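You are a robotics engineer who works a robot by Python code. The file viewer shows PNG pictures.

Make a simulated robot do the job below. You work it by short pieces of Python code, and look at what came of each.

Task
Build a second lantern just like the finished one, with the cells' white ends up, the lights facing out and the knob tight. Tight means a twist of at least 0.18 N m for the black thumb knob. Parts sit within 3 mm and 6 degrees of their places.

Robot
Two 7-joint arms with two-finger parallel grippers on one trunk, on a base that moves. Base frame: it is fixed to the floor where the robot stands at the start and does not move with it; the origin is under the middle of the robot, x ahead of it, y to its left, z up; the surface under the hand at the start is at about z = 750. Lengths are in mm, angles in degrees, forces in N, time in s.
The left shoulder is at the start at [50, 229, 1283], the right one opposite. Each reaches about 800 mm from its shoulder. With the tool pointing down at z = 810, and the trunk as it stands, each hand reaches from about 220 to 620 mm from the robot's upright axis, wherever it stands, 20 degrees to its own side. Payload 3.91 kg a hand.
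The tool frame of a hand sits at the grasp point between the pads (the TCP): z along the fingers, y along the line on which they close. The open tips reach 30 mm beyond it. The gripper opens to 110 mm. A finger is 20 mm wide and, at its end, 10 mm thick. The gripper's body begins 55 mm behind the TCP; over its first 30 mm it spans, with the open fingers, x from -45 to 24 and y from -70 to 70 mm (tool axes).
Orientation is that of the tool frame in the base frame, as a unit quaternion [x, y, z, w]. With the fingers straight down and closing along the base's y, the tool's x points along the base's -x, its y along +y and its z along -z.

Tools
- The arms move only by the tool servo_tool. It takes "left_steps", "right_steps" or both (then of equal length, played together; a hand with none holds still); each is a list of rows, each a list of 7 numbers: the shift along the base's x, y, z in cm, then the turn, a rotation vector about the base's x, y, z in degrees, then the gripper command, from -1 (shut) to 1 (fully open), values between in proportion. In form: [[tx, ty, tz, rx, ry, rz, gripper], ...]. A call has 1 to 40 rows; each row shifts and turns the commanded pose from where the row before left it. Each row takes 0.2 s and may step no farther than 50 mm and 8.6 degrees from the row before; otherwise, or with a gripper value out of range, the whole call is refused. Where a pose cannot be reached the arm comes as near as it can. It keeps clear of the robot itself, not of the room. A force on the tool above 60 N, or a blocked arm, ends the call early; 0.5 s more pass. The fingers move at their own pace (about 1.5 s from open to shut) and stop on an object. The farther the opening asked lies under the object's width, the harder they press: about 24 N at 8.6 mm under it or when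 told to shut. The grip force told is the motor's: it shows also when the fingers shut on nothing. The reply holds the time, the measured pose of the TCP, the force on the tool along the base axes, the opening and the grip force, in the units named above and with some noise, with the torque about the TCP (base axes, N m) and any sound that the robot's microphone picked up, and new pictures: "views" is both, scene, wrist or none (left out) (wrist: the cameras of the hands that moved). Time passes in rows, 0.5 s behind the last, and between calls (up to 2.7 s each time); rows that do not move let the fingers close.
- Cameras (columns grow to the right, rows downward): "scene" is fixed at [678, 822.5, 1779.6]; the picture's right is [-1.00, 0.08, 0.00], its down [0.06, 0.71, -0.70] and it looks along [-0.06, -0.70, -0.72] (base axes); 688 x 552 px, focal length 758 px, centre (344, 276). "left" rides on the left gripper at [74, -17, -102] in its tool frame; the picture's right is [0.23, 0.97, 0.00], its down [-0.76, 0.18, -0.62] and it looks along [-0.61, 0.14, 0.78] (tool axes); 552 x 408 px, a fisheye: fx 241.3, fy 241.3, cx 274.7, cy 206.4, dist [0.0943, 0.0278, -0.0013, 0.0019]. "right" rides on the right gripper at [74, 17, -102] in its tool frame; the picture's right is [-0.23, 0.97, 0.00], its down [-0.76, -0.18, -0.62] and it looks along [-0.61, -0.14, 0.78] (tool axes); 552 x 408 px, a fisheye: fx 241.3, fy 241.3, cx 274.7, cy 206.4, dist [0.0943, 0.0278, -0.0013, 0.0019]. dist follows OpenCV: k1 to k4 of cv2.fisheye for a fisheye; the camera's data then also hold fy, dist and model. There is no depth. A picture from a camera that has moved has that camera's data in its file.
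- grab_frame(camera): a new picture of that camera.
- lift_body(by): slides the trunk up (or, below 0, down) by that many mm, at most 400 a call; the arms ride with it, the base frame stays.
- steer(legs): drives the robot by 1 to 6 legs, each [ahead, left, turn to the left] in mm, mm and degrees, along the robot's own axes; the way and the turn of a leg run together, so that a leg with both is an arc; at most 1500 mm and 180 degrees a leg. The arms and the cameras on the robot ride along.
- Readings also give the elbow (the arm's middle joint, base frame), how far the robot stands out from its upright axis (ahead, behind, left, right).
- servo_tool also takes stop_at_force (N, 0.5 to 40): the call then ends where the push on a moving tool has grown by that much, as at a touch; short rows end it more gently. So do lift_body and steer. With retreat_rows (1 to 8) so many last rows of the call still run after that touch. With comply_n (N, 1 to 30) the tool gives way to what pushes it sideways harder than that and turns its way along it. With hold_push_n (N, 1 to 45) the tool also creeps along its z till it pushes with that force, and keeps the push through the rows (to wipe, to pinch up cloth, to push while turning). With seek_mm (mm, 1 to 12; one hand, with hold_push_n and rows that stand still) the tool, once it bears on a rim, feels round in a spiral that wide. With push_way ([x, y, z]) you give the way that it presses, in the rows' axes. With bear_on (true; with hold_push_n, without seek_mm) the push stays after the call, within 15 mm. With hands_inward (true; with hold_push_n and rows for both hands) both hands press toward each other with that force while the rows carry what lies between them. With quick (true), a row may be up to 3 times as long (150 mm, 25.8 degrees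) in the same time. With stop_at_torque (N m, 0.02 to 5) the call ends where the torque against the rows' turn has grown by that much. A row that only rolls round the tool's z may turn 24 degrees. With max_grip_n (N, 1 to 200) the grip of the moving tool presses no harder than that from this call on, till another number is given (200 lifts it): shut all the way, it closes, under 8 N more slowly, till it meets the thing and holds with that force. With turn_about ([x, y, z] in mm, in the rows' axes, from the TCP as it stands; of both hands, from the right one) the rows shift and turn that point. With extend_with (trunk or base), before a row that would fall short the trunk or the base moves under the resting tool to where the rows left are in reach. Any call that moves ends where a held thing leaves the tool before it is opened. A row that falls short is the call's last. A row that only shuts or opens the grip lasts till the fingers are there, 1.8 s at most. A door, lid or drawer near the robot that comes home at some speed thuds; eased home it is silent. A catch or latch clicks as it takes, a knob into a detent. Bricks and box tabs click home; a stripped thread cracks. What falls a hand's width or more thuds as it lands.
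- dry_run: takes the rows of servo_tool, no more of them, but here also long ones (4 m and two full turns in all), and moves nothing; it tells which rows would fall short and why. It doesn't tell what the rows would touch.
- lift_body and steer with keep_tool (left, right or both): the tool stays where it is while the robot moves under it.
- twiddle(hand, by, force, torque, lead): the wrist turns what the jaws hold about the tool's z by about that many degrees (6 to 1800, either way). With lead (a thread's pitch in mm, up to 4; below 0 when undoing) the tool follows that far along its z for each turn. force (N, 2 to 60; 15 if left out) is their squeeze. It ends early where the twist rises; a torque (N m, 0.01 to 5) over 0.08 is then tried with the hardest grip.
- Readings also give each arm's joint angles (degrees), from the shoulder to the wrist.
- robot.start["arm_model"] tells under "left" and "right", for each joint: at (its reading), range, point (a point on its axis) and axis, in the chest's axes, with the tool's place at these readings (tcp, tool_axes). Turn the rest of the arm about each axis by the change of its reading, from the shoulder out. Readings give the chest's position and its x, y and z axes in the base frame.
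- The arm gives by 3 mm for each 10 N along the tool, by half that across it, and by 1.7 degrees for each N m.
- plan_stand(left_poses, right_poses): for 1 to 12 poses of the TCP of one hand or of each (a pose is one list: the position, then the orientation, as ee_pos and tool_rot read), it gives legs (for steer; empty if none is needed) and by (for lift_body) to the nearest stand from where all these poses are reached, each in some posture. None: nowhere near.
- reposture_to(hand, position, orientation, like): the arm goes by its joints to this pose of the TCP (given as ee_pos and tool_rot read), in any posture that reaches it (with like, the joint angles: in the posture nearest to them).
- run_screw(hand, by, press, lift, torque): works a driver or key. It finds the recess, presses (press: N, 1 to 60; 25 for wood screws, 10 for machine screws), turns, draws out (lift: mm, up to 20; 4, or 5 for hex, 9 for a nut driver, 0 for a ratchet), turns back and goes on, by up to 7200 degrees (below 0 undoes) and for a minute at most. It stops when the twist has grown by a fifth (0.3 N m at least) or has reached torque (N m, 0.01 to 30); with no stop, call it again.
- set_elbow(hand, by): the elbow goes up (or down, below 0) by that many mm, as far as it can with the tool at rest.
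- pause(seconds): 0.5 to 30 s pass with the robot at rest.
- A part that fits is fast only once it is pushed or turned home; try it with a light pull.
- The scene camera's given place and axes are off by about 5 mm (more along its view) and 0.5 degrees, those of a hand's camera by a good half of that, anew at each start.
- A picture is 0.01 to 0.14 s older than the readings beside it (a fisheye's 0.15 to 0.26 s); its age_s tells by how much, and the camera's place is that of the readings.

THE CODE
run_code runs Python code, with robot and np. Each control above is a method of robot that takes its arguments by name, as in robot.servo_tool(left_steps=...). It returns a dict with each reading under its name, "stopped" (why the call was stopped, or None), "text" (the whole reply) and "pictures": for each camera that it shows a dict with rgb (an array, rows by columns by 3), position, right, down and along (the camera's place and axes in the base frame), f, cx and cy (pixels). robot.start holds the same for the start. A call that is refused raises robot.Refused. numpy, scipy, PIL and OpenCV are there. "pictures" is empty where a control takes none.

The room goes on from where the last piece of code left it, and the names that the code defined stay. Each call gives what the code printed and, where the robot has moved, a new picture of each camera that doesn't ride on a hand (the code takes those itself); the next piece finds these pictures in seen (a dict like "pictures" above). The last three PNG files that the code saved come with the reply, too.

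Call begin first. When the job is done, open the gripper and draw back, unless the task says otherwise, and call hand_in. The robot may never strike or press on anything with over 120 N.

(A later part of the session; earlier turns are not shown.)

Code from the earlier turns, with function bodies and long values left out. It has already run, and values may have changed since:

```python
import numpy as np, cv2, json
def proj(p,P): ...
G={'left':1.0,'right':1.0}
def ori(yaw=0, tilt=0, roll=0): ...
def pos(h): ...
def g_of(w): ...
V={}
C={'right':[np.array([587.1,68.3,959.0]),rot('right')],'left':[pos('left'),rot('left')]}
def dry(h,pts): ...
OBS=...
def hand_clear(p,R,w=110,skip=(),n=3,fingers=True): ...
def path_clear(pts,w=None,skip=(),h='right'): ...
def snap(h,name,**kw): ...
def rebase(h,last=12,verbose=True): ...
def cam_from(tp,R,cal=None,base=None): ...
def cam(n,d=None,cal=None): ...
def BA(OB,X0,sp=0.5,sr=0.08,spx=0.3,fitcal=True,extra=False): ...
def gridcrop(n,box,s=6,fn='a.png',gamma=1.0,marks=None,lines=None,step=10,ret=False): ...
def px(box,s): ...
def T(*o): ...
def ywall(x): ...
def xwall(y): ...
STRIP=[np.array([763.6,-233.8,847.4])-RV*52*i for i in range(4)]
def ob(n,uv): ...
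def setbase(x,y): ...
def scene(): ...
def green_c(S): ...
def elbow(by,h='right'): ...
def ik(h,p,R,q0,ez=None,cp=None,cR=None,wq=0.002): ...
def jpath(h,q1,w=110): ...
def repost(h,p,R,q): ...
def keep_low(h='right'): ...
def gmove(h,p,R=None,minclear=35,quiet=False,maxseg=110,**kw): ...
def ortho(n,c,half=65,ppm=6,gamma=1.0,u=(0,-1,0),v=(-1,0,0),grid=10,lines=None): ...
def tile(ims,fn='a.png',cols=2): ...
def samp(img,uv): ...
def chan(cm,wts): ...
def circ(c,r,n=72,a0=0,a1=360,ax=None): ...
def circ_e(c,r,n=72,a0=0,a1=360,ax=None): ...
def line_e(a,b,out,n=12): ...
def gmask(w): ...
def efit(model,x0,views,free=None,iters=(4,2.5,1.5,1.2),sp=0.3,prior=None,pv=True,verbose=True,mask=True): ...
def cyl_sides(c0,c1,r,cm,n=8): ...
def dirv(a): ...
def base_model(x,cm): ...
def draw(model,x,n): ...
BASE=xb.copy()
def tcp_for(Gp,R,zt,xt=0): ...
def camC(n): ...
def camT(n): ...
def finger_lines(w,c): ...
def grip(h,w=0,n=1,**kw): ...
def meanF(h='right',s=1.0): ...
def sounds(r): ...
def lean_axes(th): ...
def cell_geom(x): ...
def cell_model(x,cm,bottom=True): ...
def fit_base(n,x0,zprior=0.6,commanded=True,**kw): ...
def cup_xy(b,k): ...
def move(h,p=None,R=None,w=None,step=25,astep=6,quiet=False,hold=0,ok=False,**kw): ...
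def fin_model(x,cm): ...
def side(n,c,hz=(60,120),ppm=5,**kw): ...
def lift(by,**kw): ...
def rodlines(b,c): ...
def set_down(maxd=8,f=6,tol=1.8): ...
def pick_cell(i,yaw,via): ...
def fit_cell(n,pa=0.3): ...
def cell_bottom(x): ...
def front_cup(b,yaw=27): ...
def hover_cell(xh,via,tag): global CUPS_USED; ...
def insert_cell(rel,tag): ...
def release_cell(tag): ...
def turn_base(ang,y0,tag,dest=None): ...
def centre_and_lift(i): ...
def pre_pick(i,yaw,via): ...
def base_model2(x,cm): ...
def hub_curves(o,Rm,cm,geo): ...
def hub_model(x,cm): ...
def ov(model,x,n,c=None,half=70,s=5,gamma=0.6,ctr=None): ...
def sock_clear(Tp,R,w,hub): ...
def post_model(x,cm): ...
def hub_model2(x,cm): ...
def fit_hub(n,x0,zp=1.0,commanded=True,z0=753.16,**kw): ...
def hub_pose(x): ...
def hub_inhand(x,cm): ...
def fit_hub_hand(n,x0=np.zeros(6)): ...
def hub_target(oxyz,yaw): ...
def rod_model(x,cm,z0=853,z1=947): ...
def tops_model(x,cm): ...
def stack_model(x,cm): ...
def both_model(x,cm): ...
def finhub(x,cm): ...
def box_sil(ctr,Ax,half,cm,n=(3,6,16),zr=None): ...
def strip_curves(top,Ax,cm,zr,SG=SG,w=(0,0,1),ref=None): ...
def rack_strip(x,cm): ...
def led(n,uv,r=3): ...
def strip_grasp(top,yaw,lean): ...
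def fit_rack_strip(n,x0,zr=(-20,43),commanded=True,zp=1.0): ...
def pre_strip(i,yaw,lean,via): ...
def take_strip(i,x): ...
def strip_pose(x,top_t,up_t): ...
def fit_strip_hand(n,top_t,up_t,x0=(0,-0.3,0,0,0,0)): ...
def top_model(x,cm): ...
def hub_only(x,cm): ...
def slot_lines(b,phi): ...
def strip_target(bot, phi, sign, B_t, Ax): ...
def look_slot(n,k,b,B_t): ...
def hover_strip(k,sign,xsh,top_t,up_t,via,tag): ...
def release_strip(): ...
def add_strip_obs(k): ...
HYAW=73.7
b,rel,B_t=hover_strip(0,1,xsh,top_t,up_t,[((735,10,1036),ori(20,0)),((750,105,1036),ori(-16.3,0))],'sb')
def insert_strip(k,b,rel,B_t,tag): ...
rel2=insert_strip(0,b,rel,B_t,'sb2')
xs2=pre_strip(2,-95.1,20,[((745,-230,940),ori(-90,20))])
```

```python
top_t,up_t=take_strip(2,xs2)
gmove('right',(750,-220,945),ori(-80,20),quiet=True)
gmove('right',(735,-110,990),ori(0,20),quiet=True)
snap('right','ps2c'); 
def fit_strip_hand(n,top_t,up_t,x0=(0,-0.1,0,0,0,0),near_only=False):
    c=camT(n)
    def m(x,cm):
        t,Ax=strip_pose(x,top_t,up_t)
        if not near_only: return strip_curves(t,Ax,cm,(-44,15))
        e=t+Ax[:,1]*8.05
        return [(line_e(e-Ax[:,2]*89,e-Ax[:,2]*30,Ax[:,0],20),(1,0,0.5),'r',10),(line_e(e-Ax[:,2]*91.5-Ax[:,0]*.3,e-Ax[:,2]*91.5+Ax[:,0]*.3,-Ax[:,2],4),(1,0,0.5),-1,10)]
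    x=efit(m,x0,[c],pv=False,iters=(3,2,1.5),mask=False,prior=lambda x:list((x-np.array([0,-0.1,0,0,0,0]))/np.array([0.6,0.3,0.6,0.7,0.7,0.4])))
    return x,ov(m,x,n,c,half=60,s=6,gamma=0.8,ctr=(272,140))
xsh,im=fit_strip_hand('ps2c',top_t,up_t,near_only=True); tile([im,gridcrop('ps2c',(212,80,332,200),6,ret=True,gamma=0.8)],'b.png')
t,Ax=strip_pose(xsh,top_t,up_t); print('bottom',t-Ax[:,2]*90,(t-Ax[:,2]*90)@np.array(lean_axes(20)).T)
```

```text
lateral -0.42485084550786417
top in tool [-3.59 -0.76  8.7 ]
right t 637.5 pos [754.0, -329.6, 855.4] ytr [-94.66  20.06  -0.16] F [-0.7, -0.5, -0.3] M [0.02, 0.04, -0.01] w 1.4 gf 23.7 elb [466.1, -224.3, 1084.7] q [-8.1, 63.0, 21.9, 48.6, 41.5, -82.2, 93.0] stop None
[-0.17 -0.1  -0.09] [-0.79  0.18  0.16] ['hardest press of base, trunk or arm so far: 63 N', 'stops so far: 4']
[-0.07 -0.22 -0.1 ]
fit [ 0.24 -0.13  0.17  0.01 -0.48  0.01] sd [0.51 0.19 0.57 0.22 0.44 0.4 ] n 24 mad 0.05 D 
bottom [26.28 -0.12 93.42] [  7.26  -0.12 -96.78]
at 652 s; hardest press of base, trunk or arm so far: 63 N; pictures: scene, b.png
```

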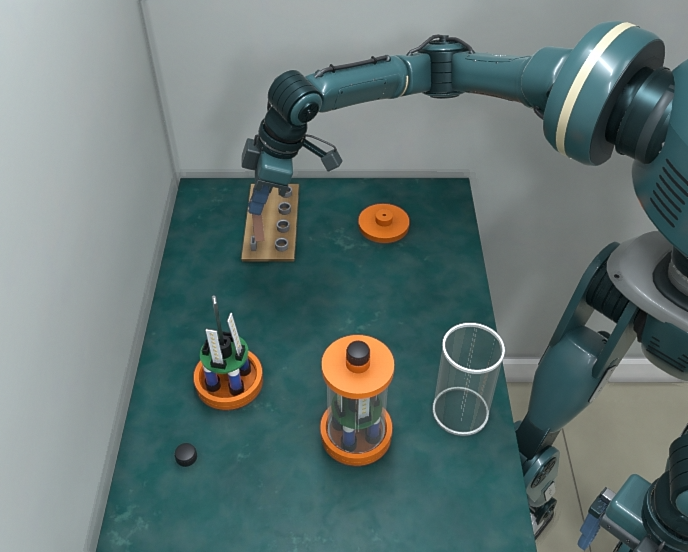

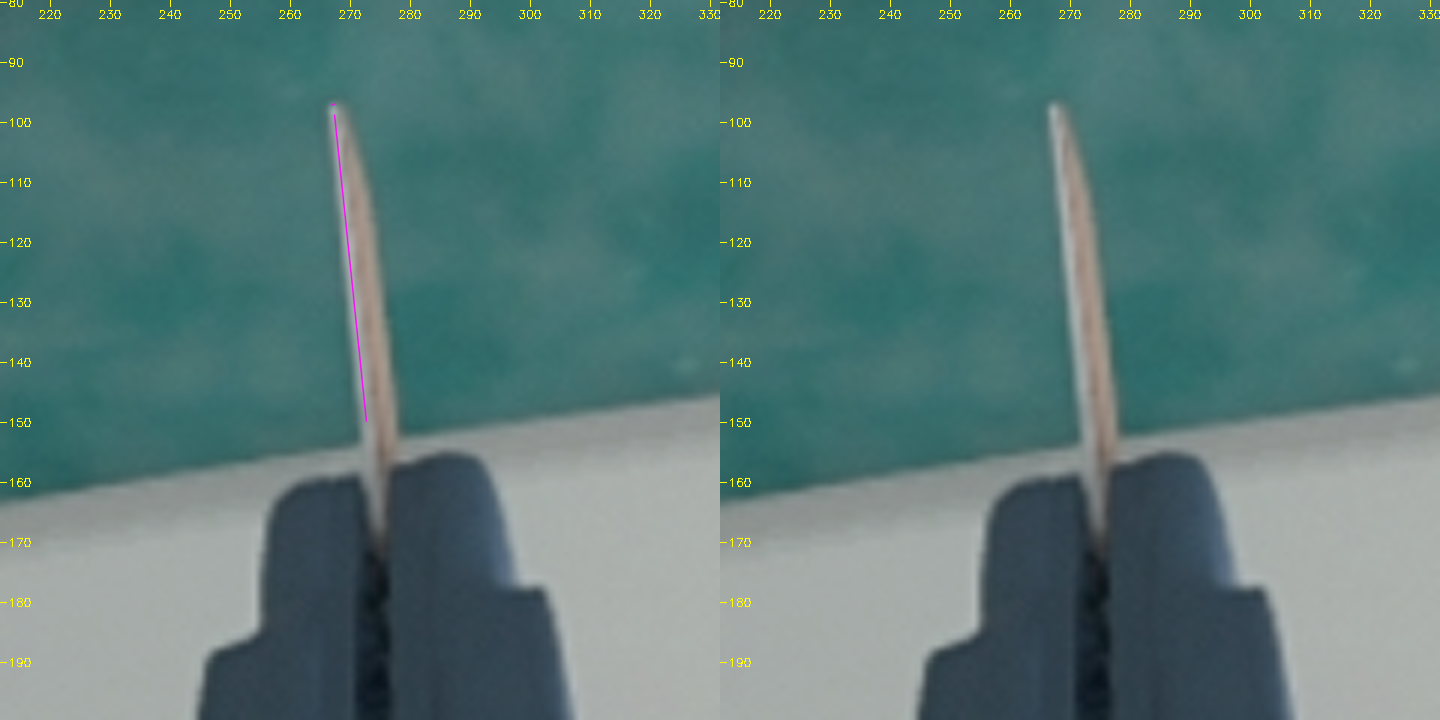

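```python
b,rel,B_t=hover_strip(3,-1,xsh,top_t,up_t,[((790,-70,1030),ori(55,20)),((830,0,1032),ori(73.7,20))],'sc')
```

```text
[('back', 86.2), ('back', 50.2), ('rod', 41.7), ('rod', 7.1)] [('rod', 3.6), ('S0', 10.8), ('S1', 26.9)] every row is in reach
elbow [484.6, -236.9, 1140.6] [-9.8, 72.9, 27.8, 82.7, 80.1, -87.1, -27.8] [('side', 134), ('back', 144), ('rod', 268)]
right t 662.4 pos [826.3, 63.1, 952.3] ytr [73.95 19.53  0.29] F [0.7, -0.2, -0.7] M [-0.02, -0.02, -0.02] w 1.4 gf 23.8 elb [539.5, -128.8, 1102.6] q [37.4, 58.2, -19.2, 64.3, 71.4, -84.0, -44.4] stop None
   err [-2.26  1.58  0.46] [0.09 0.27 0.35]
fit [805.02  73.91  74.15  -1.09] sd [0.08 0.17 0.55 0.32] n 95 mad 0.11 D 
foot - slot: radial -1.58 tangential 0.80 z 13.08
fit [804.13  74.03  74.05  -1.49] sd [0.07 0.15 0.45 0.28] n 110 mad 0.11 D 
foot - slot: radial 0.57 tangential 0.24 z 3.39
at 665 s; hardest press of base, trunk or arm so far: 63 N; pictures: scene, a.png
```

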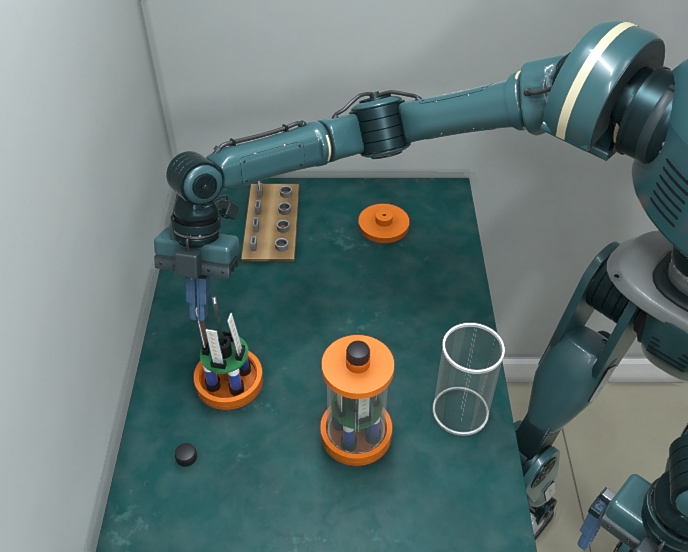

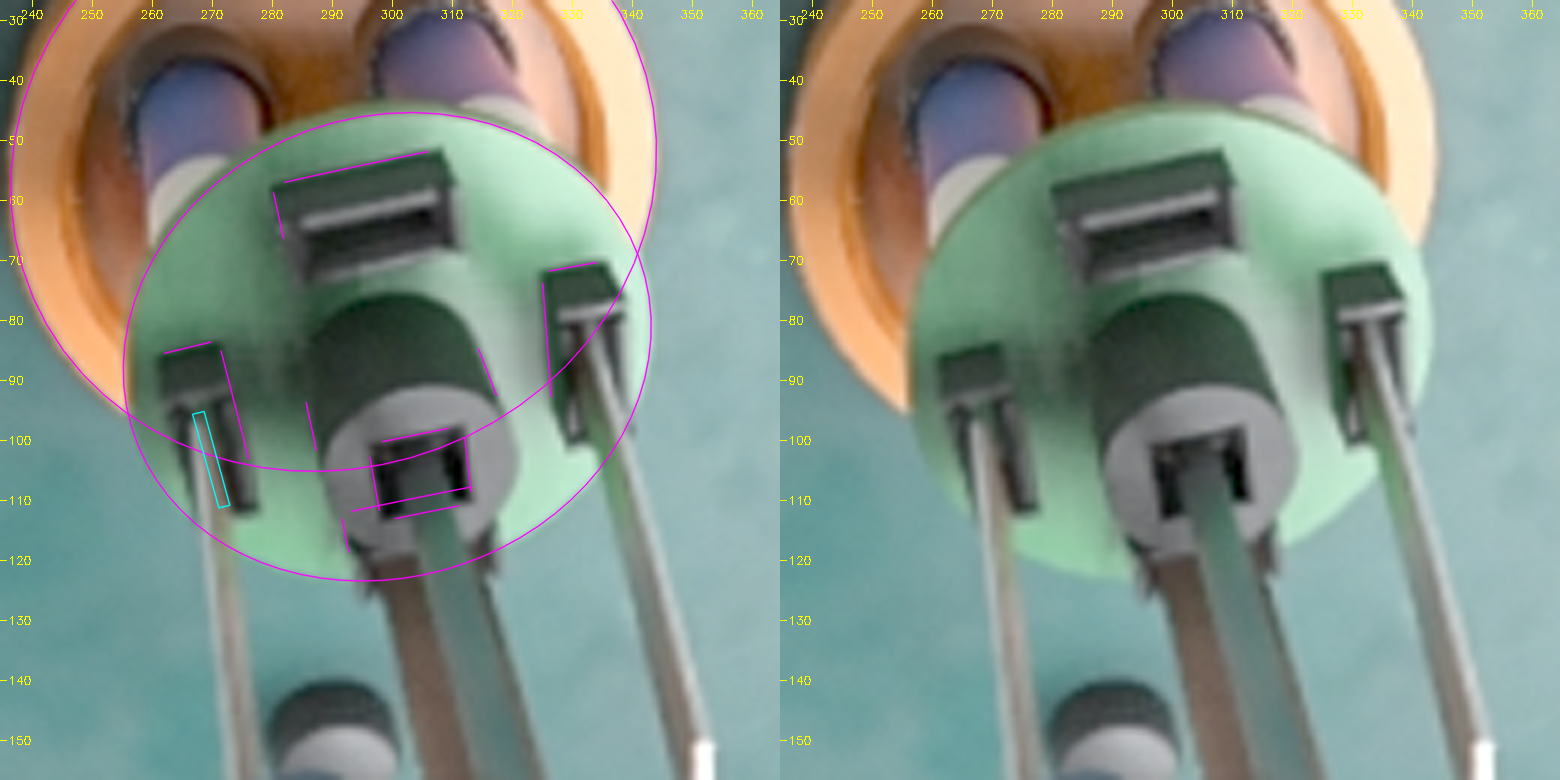

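```python
rel2=insert_strip(3,b,rel,B_t,'sc2')
if rel2[2]<-9.8:
    release_strip(); add_strip_obs(3)
    rebase('right',last=10)
    gmove('right',(815,0,1012),ori(60,20),quiet=True)
    gmove('right',(745,-110,990),ori(0,20),quiet=True)
    xs3=pre_strip(3,-95.1,20,[((745,-240,940),ori(-90,20))])
```

```text
right t 669.1 pos [828.9, 61.4, 927.5] ytr [74.03 19.43  0.35] F [0.6, -0.6, 1.2] M [-0.03, -0.01, 0.01] w 1.4 gf 24.1 elb [539.4, -127.0, 1092.9] q [36.2, 56.6, -19.5, 61.5, 70.8, -81.3, -46.4] stop stopped in row 19 (right hand): the force on the tool changed by as much as was asked; the commanded pose now lies on the row's line, as far along as the tool got
   err [-0.37  0.89  6.13] [0.01 0.35 0.45]
[0.12 0.14 1.9 ]
fit [804.23  74.64  73.73  -0.97] sd [0.08 0.2  0.43 0.3 ] n 109 mad 0.19 D 
foot - slot: radial 0.38 tangential 0.08 z -11.36
right t 671.8 pos [828.7, 60.7, 926.6] ytr [73.93 19.6   0.39] F [0.1, -0.1, 0.3] M [0.03, -0.03, 0.02] w 8.7 gf 0.0 elb [541.8, -127.8, 1092.1] q [35.8, 56.7, -19.3, 61.7, 71.0, -81.1, -46.5] stop None
['hardest press of base, trunk or arm so far: 63 N', 'stops so far: 4']
rebase [-0.34  1.54  0.31 -0.01  0.15  0.35] sd [1.03 0.72 0.76 0.12 0.2  0.16] 10
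elbow [519.1, -174.4, 1105.5] [22.8, 63.3, 3.1, 76.2, 68.6, -91.8, -30.7] [('back', 118), ('side', 198), ('rod', 211)]
[('back', 118.1), ('strip3', 39.9), ('strip3', 10.0)] [('side', 44.1), ('table', 72.8), ('back', 104.3), ('lid', 180.0)] every row is in reach
right t 688.8 pos [750.8, -384.1, 887.9] ytr [-95.16  20.14  -0.15] F [-0.1, 0.2, -0.1] M [-0.04, 0.04, 0.01] w 17.8 gf 0.1 elb [478.5, -205.8, 1075.6] q [3.0, 58.8, 44.4, 40.7, 15.6, -86.1, 75.2] stop None
[('side', 83), ('back', 124), ('strip3', 179)] recent err [ 0.52 -1.81 -0.67  0.04  0.09  0.07]
fit [ 747.69 -388.87  847.6 ] sd [0.33 1.23 0.94] n 18 mad 0.08 D 
off [-1.67  0.08 -0.  ]
fit [ 748.62 -388.89  847.6 ] sd [0.37 1.49 1.  ] n 17 mad 0.19 D 
off2 [ 0.94 -0.02  0.  ]
at 692 s; hardest press of base, trunk or arm so far: 63 N; pictures: scene, b.png, a.png
```

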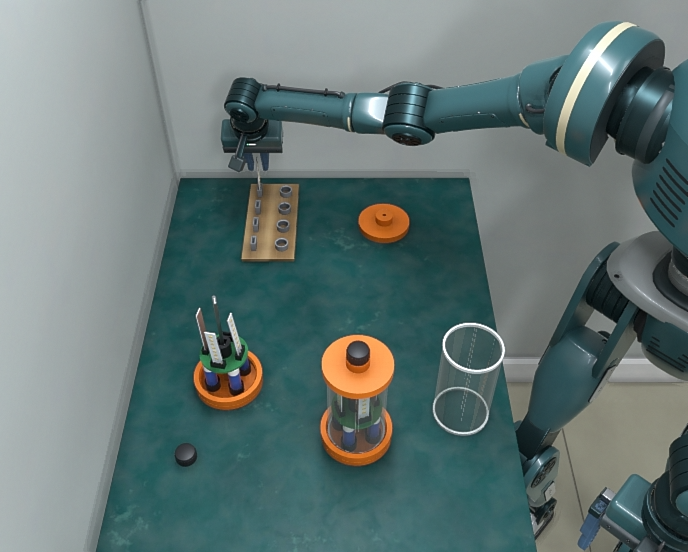

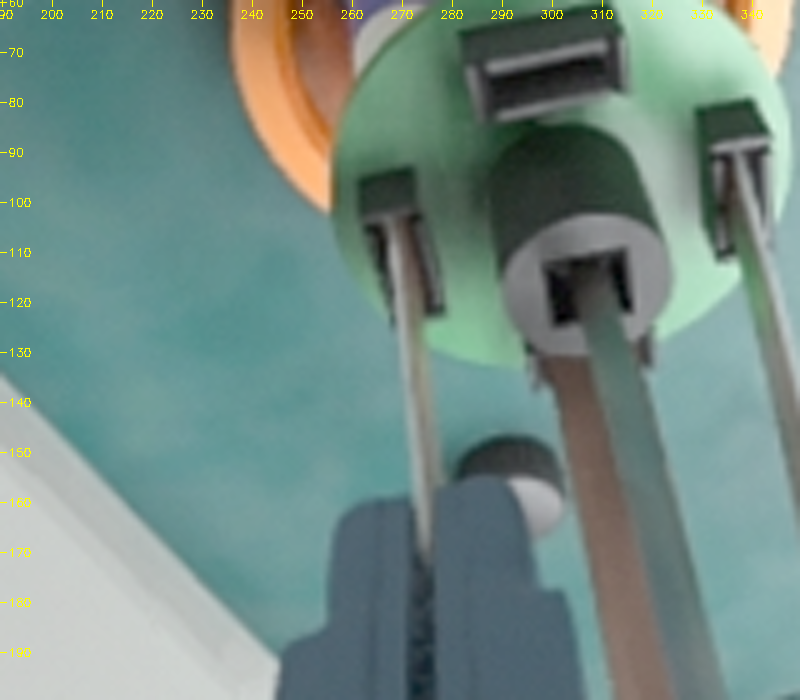

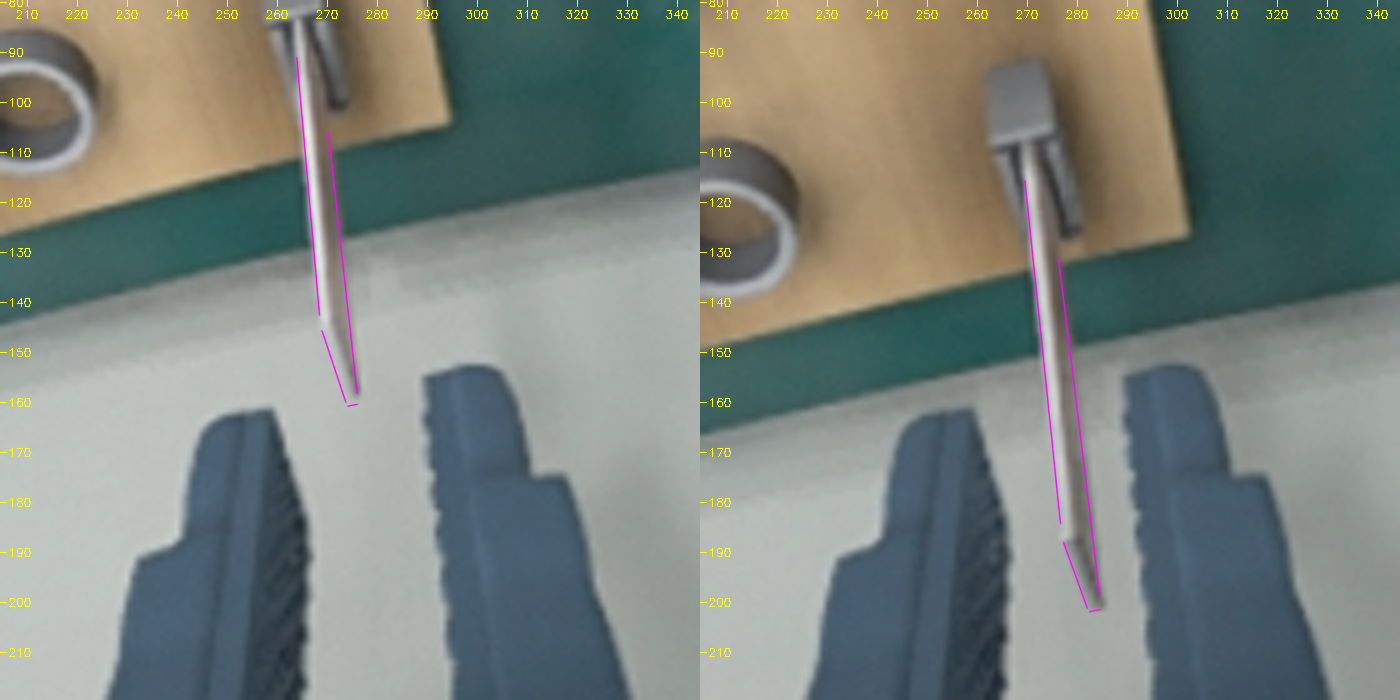

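```python
move('right',C['right'][0]+[0.75,1.2,0],step=1,quiet=True); snap('right','ps3a')
xs3,im=fit_rack_strip('ps3a',np.r_[xs3[0],xs3[1]+1.2,xs3[2]])
top_t,up_t=take_strip(3,xs3)
gmove('right',(745,-290,925),quiet=True)
gmove('right',(745,-220,945),ori(-80,20),quiet=True)
gmove('right',(715,-110,990),ori(-16,20),quiet=True)
snap('right','ps3c')
xsh,im2=fit_strip_hand('ps3c',top_t,up_t,near_only=True); tile([im,im2],'b.png')
t,Ax=strip_pose(xsh,top_t,up_t); print('bottom',(t-Ax[:,2]*90)@np.array(lean_axes(20)).T)
b,rel,B_t=hover_strip(2,-1,xsh,top_t,up_t,[((770,-20,1032),ori(-16.3,20))],'sd')
```

```text
fit [ 748.44 -387.72  847.63] sd [0.31 1.26 0.88] n 15 mad 0.09 D 
lateral 0.3044728455610336
top in tool [-3.79  0.03  8.67]
right t 695.4 pos [749.9, -381.8, 853.6] ytr [-94.99  20.15  -0.18] F [0.6, 0.9, 0.1] M [0.02, 0.02, -0.01] w 1.6 gf 23.9 elb [483.7, -195.2, 1072.2] q [6.1, 57.5, 41.5, 34.7, 14.4, -80.1, 75.5] stop None
[ 0.07 -0.29 -0.02] [ 0.62 -0.01  0.25] ['hardest press of base, trunk or arm so far: 63 N', 'stops so far: 4']
[-0.08 -0.25 -0.01]
fit [ 0.19 -0.24  0.17 -0.13 -0.47  0.04] sd [0.51 0.18 0.57 0.21 0.44 0.4 ] n 24 mad 0.01 D 
bottom [  7.05  -0.41 -96.68]
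[('rod', 93.6), ('rod', 41.6), ('rod', 7.0)] [('rod', 3.5), ('S1', 6.2), ('S3', 10.7)] every row is in reach
right t 715.4 pos [791.2, 50.6, 952.1] ytr [-16.24  19.89   0.04] F [-0.5, 0.5, -0.6] M [0.01, -0.04, -0.01] w 1.6 gf 23.4 elb [518.3, -137.3, 1068.0] q [25.0, 54.7, -12.1, 88.7, 39.0, -95.0, 61.1] stop None
   err [ 0.71 -0.64  0.39] [-0.13 -0.13  0.12]
fit [804.01  76.23  74.26  -1.29] sd [0.19 0.1  0.42 0.36] n 91 mad 0.17 D 
foot - slot: radial 1.04 tangential 0.68 z 13.31
fit [803.35  75.89  74.08  -1.35] sd [0.17 0.09 0.38 0.33] n 95 mad 0.19 D 
foot - slot: radial -0.29 tangential 0.78 z 3.06
at 718 s; hardest press of base, trunk or arm so far: 63 N; pictures: scene, b.png, a.png
```

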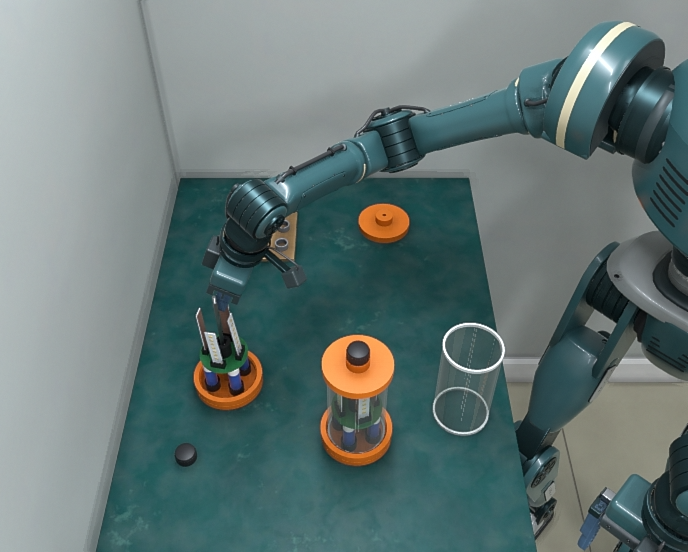

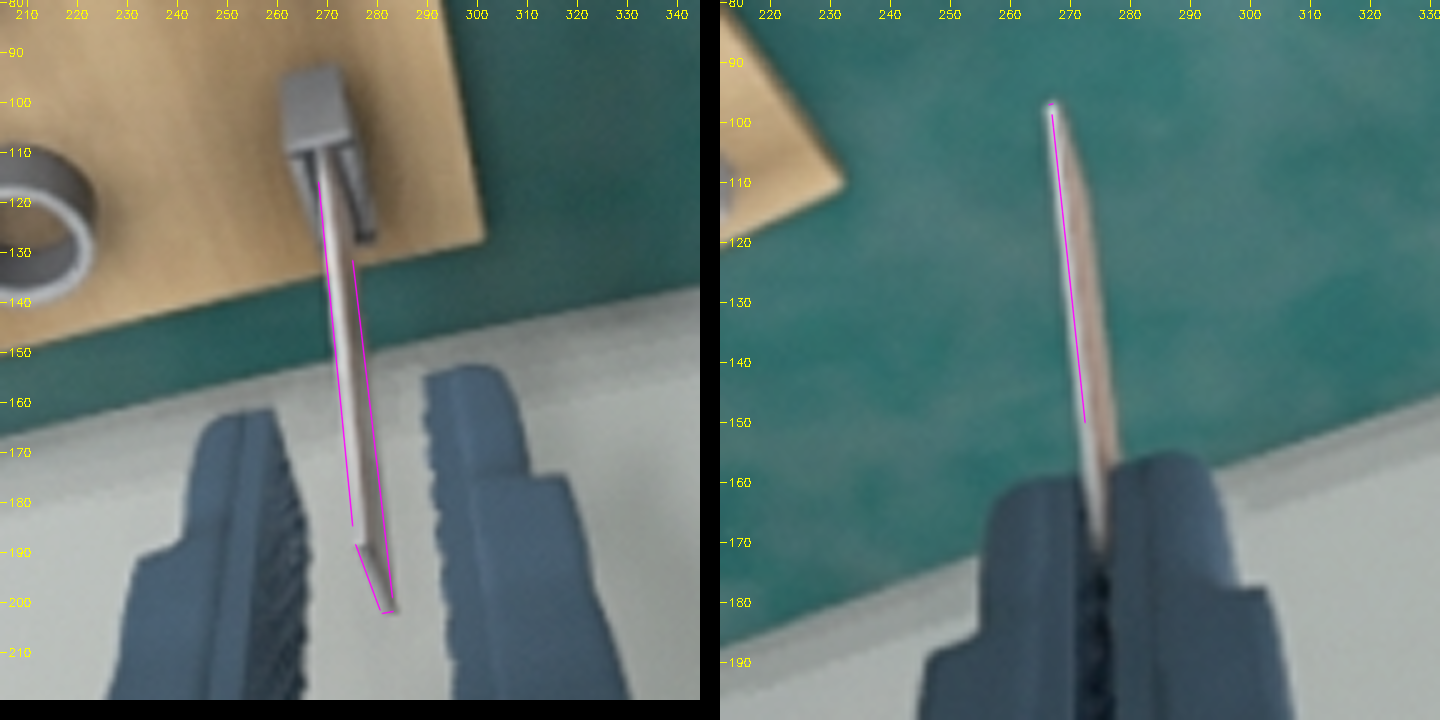

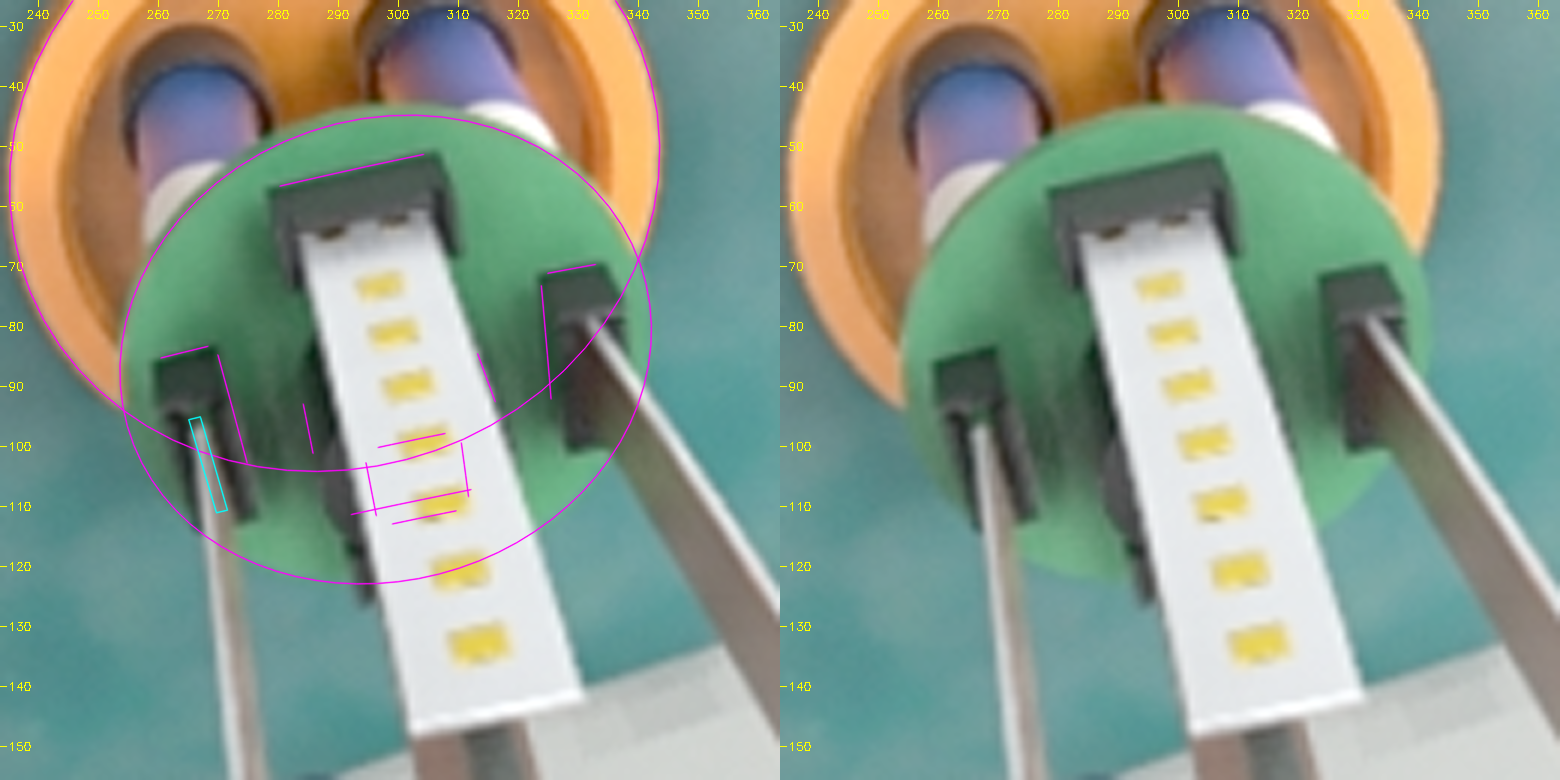

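```python
rel2=insert_strip(2,b,rel,B_t,'sd2')
assert rel2[2]<-9.8
release_strip(); add_strip_obs(2)
gmove('right',(765,10,1015),ori(10,20),quiet=True)
G['right']=1.0
path=[((740,-30,980),ori(35,35)),((735,10,935),ori(35,48)),((790,-25,935),ori(75,48))]
pc=path_clear(path,w=110); d=dry('right',path); print(pc,d); assert 'every row' in d and min(v for _,v in pc)>10
for i,(p,R) in enumerate(path):
    gmove('right',p,R,quiet=True); snap('right',f'sv{i+1}')
tile([side(n,(*BASE[:2],860),gamma=0.8) for n in('sv1','sv2','sv3')],'a.png',3)
```

```text
right t 722.4 pos [789.4, 52.2, 926.8] ytr [-16.21  19.91  -0.07] F [0.5, 0.9, 0.8] M [0.0, -0.02, 0.01] w 1.6 gf 24.0 elb [512.1, -136.1, 1056.4] q [23.2, 53.2, -12.8, 86.9, 37.4, -91.7, 61.4] stop stopped in row 20 (right hand): the force on the tool changed by as much as was asked; the commanded pose now lies on the row's line, as far along as the tool got
   err [-0.34  0.05  5.47] [-0.24 -0.11  0.1 ]
[-0.19 -0.17  1.  ]
fit [803.52  75.64  73.73  -0.51] sd [0.18 0.11 0.6  0.34] n 86 mad 0.26 D 
foot - slot: radial -0.40 tangential 0.32 z -12.40
right t 725.0 pos [789.9, 51.2, 925.3] ytr [-16.21  19.91  -0.07] F [0.5, -0.1, -1.0] M [0.02, 0.0, -0.02] w 7.2 gf 0.1 elb [512.1, -136.1, 1056.4] q [23.2, 53.2, -12.8, 86.9, 37.4, -91.6, 61.4] stop None
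['hardest press of base, trunk or arm so far: 63 N', 'stops so far: 4']
[('rod', 42.4), ('S1', 44.2), ('S1', 44.2)] every row is in reach
at 736 s; hardest press of base, trunk or arm so far: 63 N; pictures: scene, b.png, a.png
```

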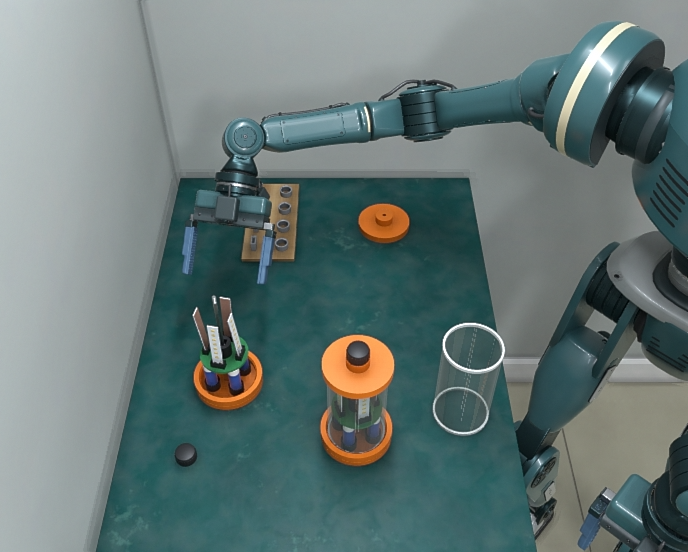

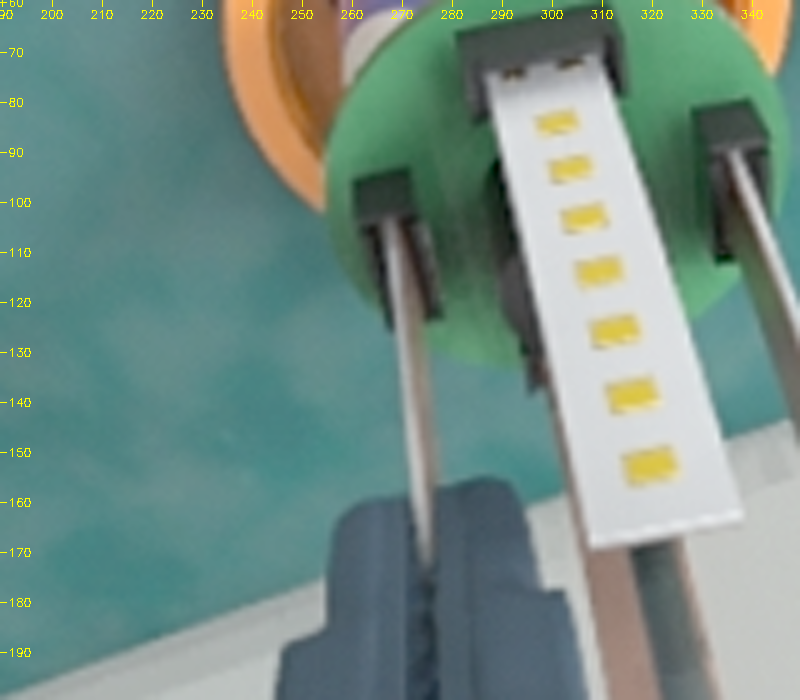

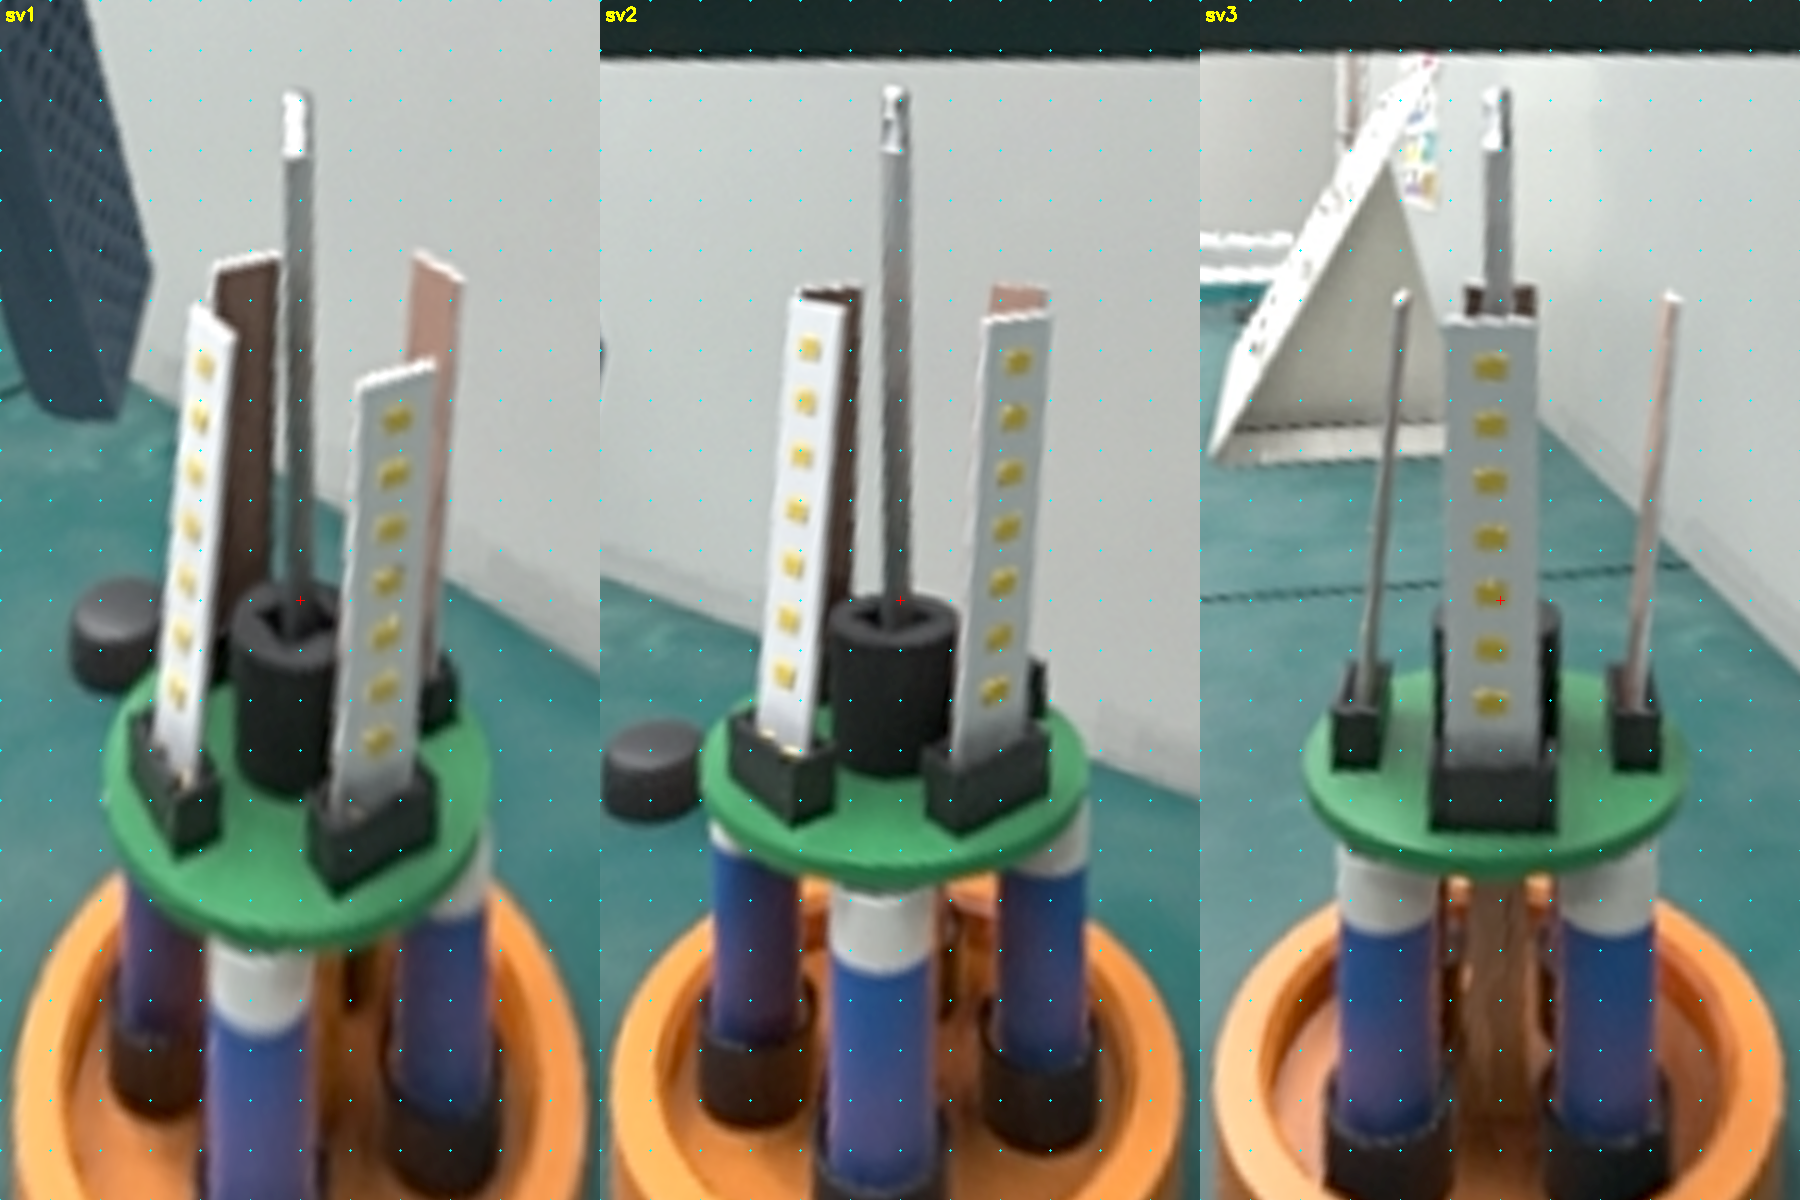

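```python
def fit_frame(n,b0=None):
    c=dict(cam(n),w=V[n]['w']); b=efit(top_model,[*BASE[:2],HYAW,0] if b0 is None else b0,[c],pv=False,iters=(4,2.5,1.5,1.2),prior=lambda x:[x[3]/1.0,(x[2]-HYAW)/0.5],verbose=False)
    c['position']=c['position']-np.r_[b[:2]-BASE[:2],b[3]]; print(n,b); return c
cs={n:fit_frame(n) for n in('sv1','sv2','sv3')}
def sp(n,u,v,i):
    cm=cam(n); c=np.r_[BASE[:2],860]; d=c-cm['position']; d[2]=0; d/=np.linalg.norm(d)
    return proj(cm,c+np.array([d[1],-d[0],0])*((u-600*i+.5)/5-60)+np.array([0,0,-1])*((v+.5)/5-120))
def rel_top(k,obs):
    X,e=T(*[(cs[n],*sp(n,u,v,int(n[2])-1)) for n,u,v in obs]); d=X-np.r_[BASE[:2],0]; phi=HYAW+90*k
    print(k,'radial %.1f tangential %.1f z %.1f'%(d@dirv(phi),d@dirv(phi+90),X[2]),e)
rel_top(1,[('sv1',213,320),('sv2',820,303),('sv3',1402,297)])
rel_top(2,[('sv1',396,374),('sv2',1017,316),('sv3',1491,320)])
rel_top(3,[('sv1',440,265),('sv2',1020,286),('sv3',1673,297)])
rel_top(0,[('sv1',246,262),('sv2',832,286),('sv3',1501,285)])
```

```text
sv1 [804.09  75.61  73.7   -0.46]
sv2 [804.39  76.34  73.62  -0.25]
sv3 [804.27  76.74  73.65  -0.09]
1 radial 19.0 tangential 0.7 z 920.8 0.3
2 radial 34.9 tangential -0.6 z 920.5 0.2
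3 radial 35.3 tangential -0.3 z 920.4 0.1
0 radial 22.3 tangential -0.5 z 920.6 0.3
at 736 s; hardest press of base, trunk or arm so far: 63 N; pictures: none, as the robot has not moved
```

```python
rebase('right',last=6)
for k in range(4): OBS.pop(f'S{k}')
STOP={0:22.3,1:19.0,2:34.9,3:35.3}
def set_strip_obs():
    for k,r_ in STOP.items():
        s=np.r_[BASE[:2],0]+r_*dirv(HYAW+90*k); OBS[f'S{k}']=(s[0],s[1],8.2,922)
set_strip_obs()
k=2; phi=HYAW+90*k; Rv=ori(phi+90-360,20)
def sgrasp(k,r_,R,dz=0): return tcp_for(np.r_[BASE[:2],921-11+dz]+r_*dirv(HYAW+90*k),R,19)
G['right']=g_of(16)
path=[((765,-25,985),ori(30,25)),(sgrasp(k,38,Rv,75),Rv),(sgrasp(k,34,Rv,35),Rv)]
print(path_clear(path,w=16),hand_clear(sgrasp(k,33.5,Rv),Rv,16,n=4),dry('right',path))
for p,R in path: gmove('right',p,R,quiet=True)
snap('right','t0'); c=camC('t0'); b=efit(top_model,[*BASE[:2],HYAW,0],[c],pv=False,prior=lambda x:[x[3]/1.5,(x[2]-HYAW)/0.7],iters=(4,2.5,1.5,1.2))
gridcrop('t0',(200,20,380,220),5,gamma=0.7,marks=[proj(c,np.r_[b[:2],921+b[3]]+STOP[k]*dirv(phi))])
```

```text
rebase [ 0.33 -0.09 -0.95 -0.04 -0.09  0.04] sd [0.51 0.38 0.28 0.18 0.12 0.09] 6
[('S2', 28.9), ('rod', 18.2), ('rod', 7.0)] [('S2', 0.0), ('S1', 3.2), ('rod', 6.5), ('S3', 18.8)] every row is in reach
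elbow [511.1, -179.1, 1090.2] [16.9, 62.1, -1.9, 96.4, 47.3, -94.4, 49.9] [('rod', 184), ('side', 193), ('back', 195)]
fit [803.57  75.86  73.52   0.52] sd [0.24 0.12 0.31 0.51] n 77 mad 0.22 D
at 744 s; hardest press of base, trunk or arm so far: 63 N; pictures: scene, a.png
```

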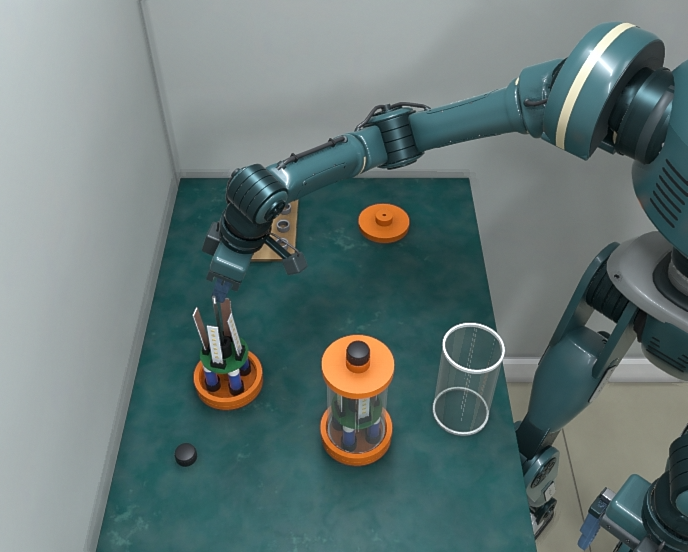

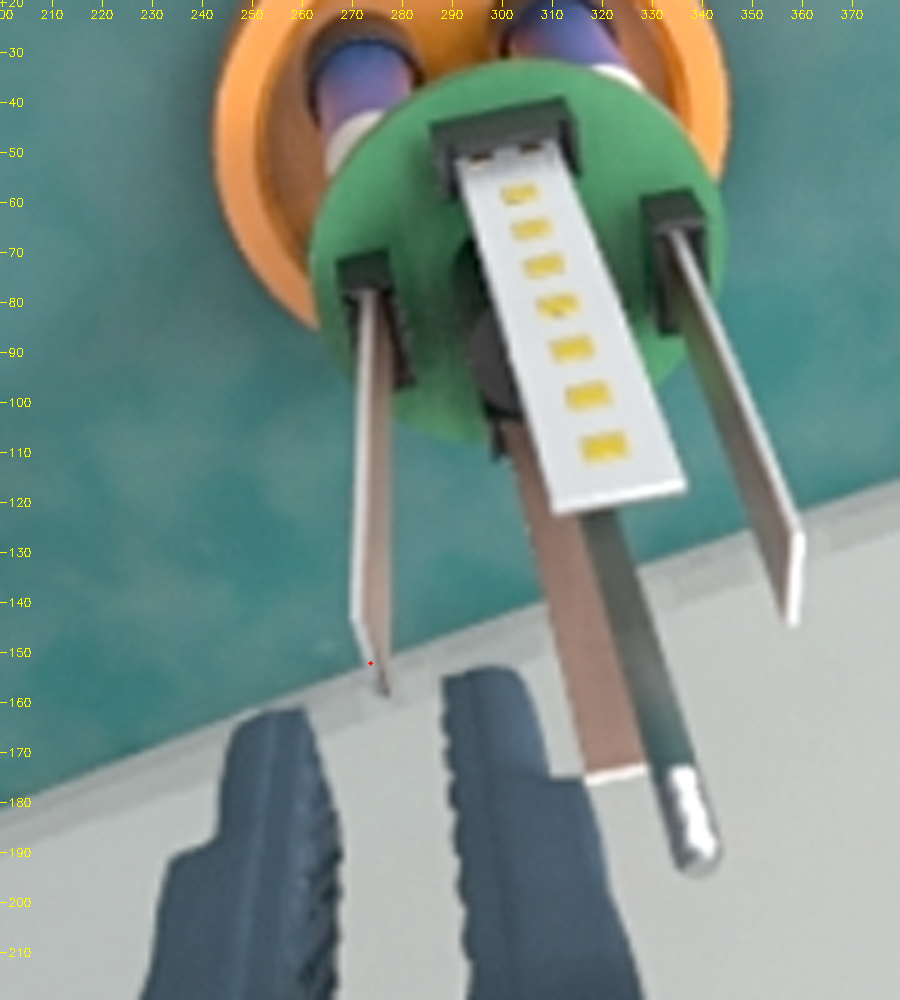

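```python
off=np.r_[b[:2]-BASE[:2],b[3]]
move('right',sgrasp(k,33.8,Rv,3)+off,step=5,stop_at_force=3,quiet=True)
move('right',sgrasp(k,30,Rv,3)+off,w=10,step=1,stop_at_force=3,quiet=True,hold=3)
move('right',sgrasp(k,27.4,Rv,3)+off,w=6,step=1,stop_at_force=3,quiet=True,hold=3)
snap('right','t1'); c=camC('t1'); b=efit(top_model,b,[c],pv=False,prior=lambda x:[x[3]/1.5,(x[2]-HYAW)/0.7],iters=(3,1.5,1.2))
print('centre radial',(C['right'][0]+Rv.apply([0,0,19])-np.r_[b[:2],0])@dirv(phi))
r=grip('right',0); print(meanF(),sounds(r)); snap('right','t2')
z0=C['right'][0][2]
r=move('right',C['right'][0]-[0,0,7],step=0.5,stop_at_force=12,ok=True); print(meanF(),sounds(r),C['right'][0][2]-z0)
snap('right','t3')
tile([gridcrop(n,(230,50,350,200),4,gamma=0.7,ret=True) for n in('t1','t2','t3')],cols=3)
```

```text
fit [803.85  75.81  73.66  -1.13] sd [0.2  0.11 0.41 0.38] n 86 mad 0.28 D 
centre radial 27.42137423435458
right t 751.6 pos [789.6, 51.1, 931.9] ytr [-16.48  20.     0.1 ] F [0.4, 0.9, -0.1] M [0.0, -0.01, -0.01] w 0.9 gf 23.7 elb [512.6, -131.7, 1052.5] q [23.1, 52.7, -11.1, 87.6, 36.6, -93.2, 60.7] stop None
[0.4  0.29 0.12] ['hardest press of base, trunk or arm so far: 63 N', 'stops so far: 4']
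right t 756.4 pos [789.4, 51.3, 931.8] ytr [-16.64  20.33   0.3 ] F [-1.0, -0.2, 11.4] M [0.01, 0.12, -0.04] w 0.9 gf 24.0 elb [513.0, -134.9, 1054.4] q [22.9, 52.5, -11.0, 87.5, 36.4, -92.7, 60.8] stop None
   err [-0.24 -0.09  7.42] [ 0.18 -0.4  -0.24]
[-0.85 -0.21 11.7 ] ['hardest press of base, trunk or arm so far: 63 N', 'stops so far: 4'] -7.0
at 758 s; hardest press of base, trunk or arm so far: 63 N; pictures: scene, a.png
```

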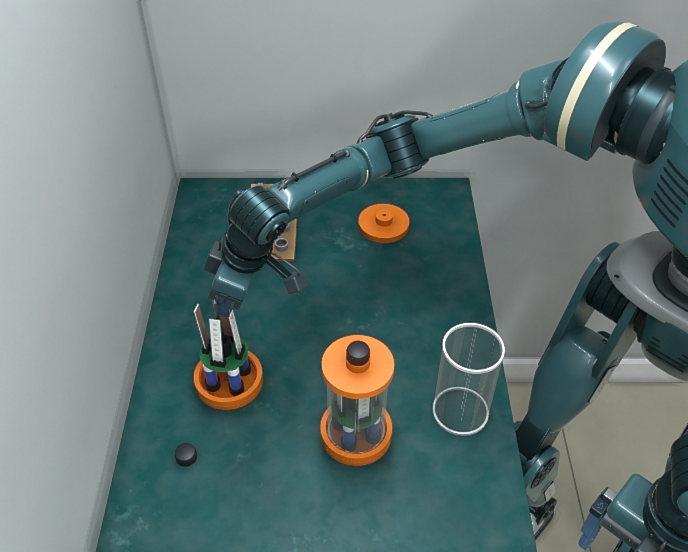

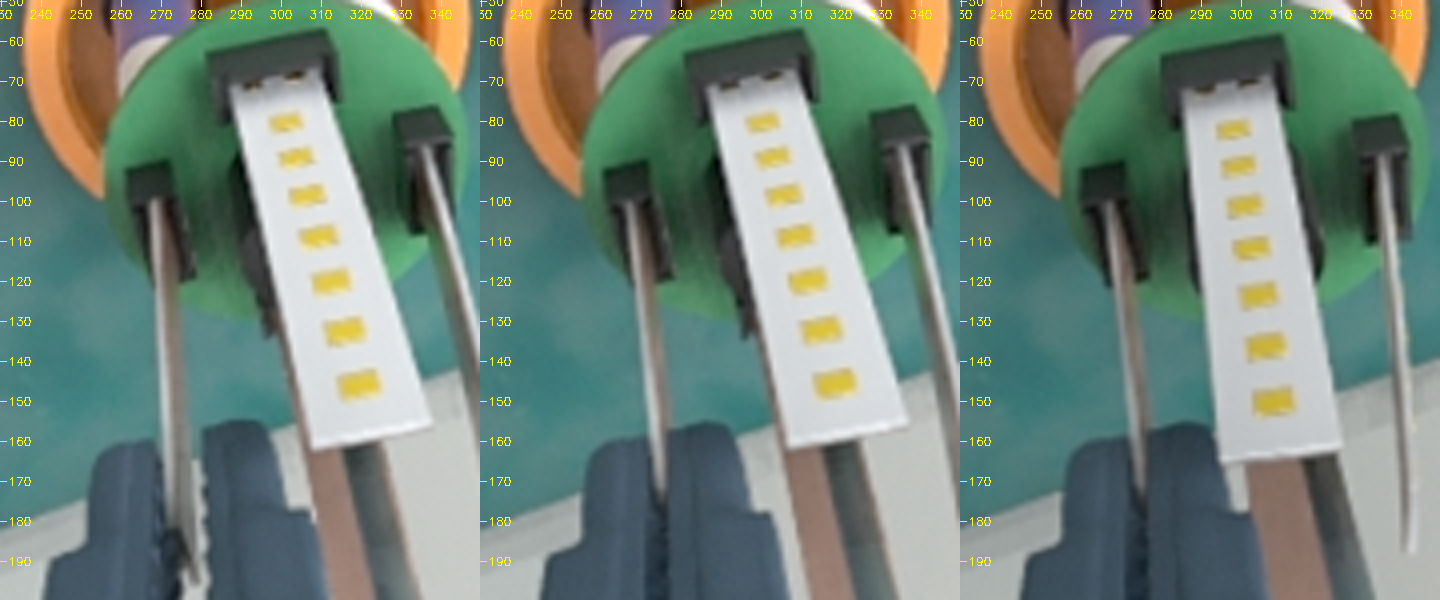

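```python
for d in(3,2,1.5,1,1,1):
    move('right',C['right'][0]+[0,0,d],step=0.4,quiet=True,ok=True); print(C['right'][0][2]-z0,pos('right'),meanF(s=0.8))
snap('right','t4')
tile([gridcrop(n,(230,50,380,220),4,gamma=0.7,ret=True) for n in('t2','t4')],cols=2)
```

```text
-4.0 [789.8  51.5 931.8] [-0.25  0.02  6.48]
-2.0 [789.9  51.3 932.1] [-0.05 -0.16  3.4 ]
-0.5 [789.7  51.5 932.2] [-0.26 -0.06  0.24]
0.5 [789.6  50.7 932.1] [0.02 0.1  0.04]
1.5 [790.8  51.1 933.4] [0.04 0.07 0.04]
2.5 [789.7  52.  933.9] [-0.04 -0.01 -0.13]
at 772 s; hardest press of base, trunk or arm so far: 63 N; pictures: scene, a.png
```

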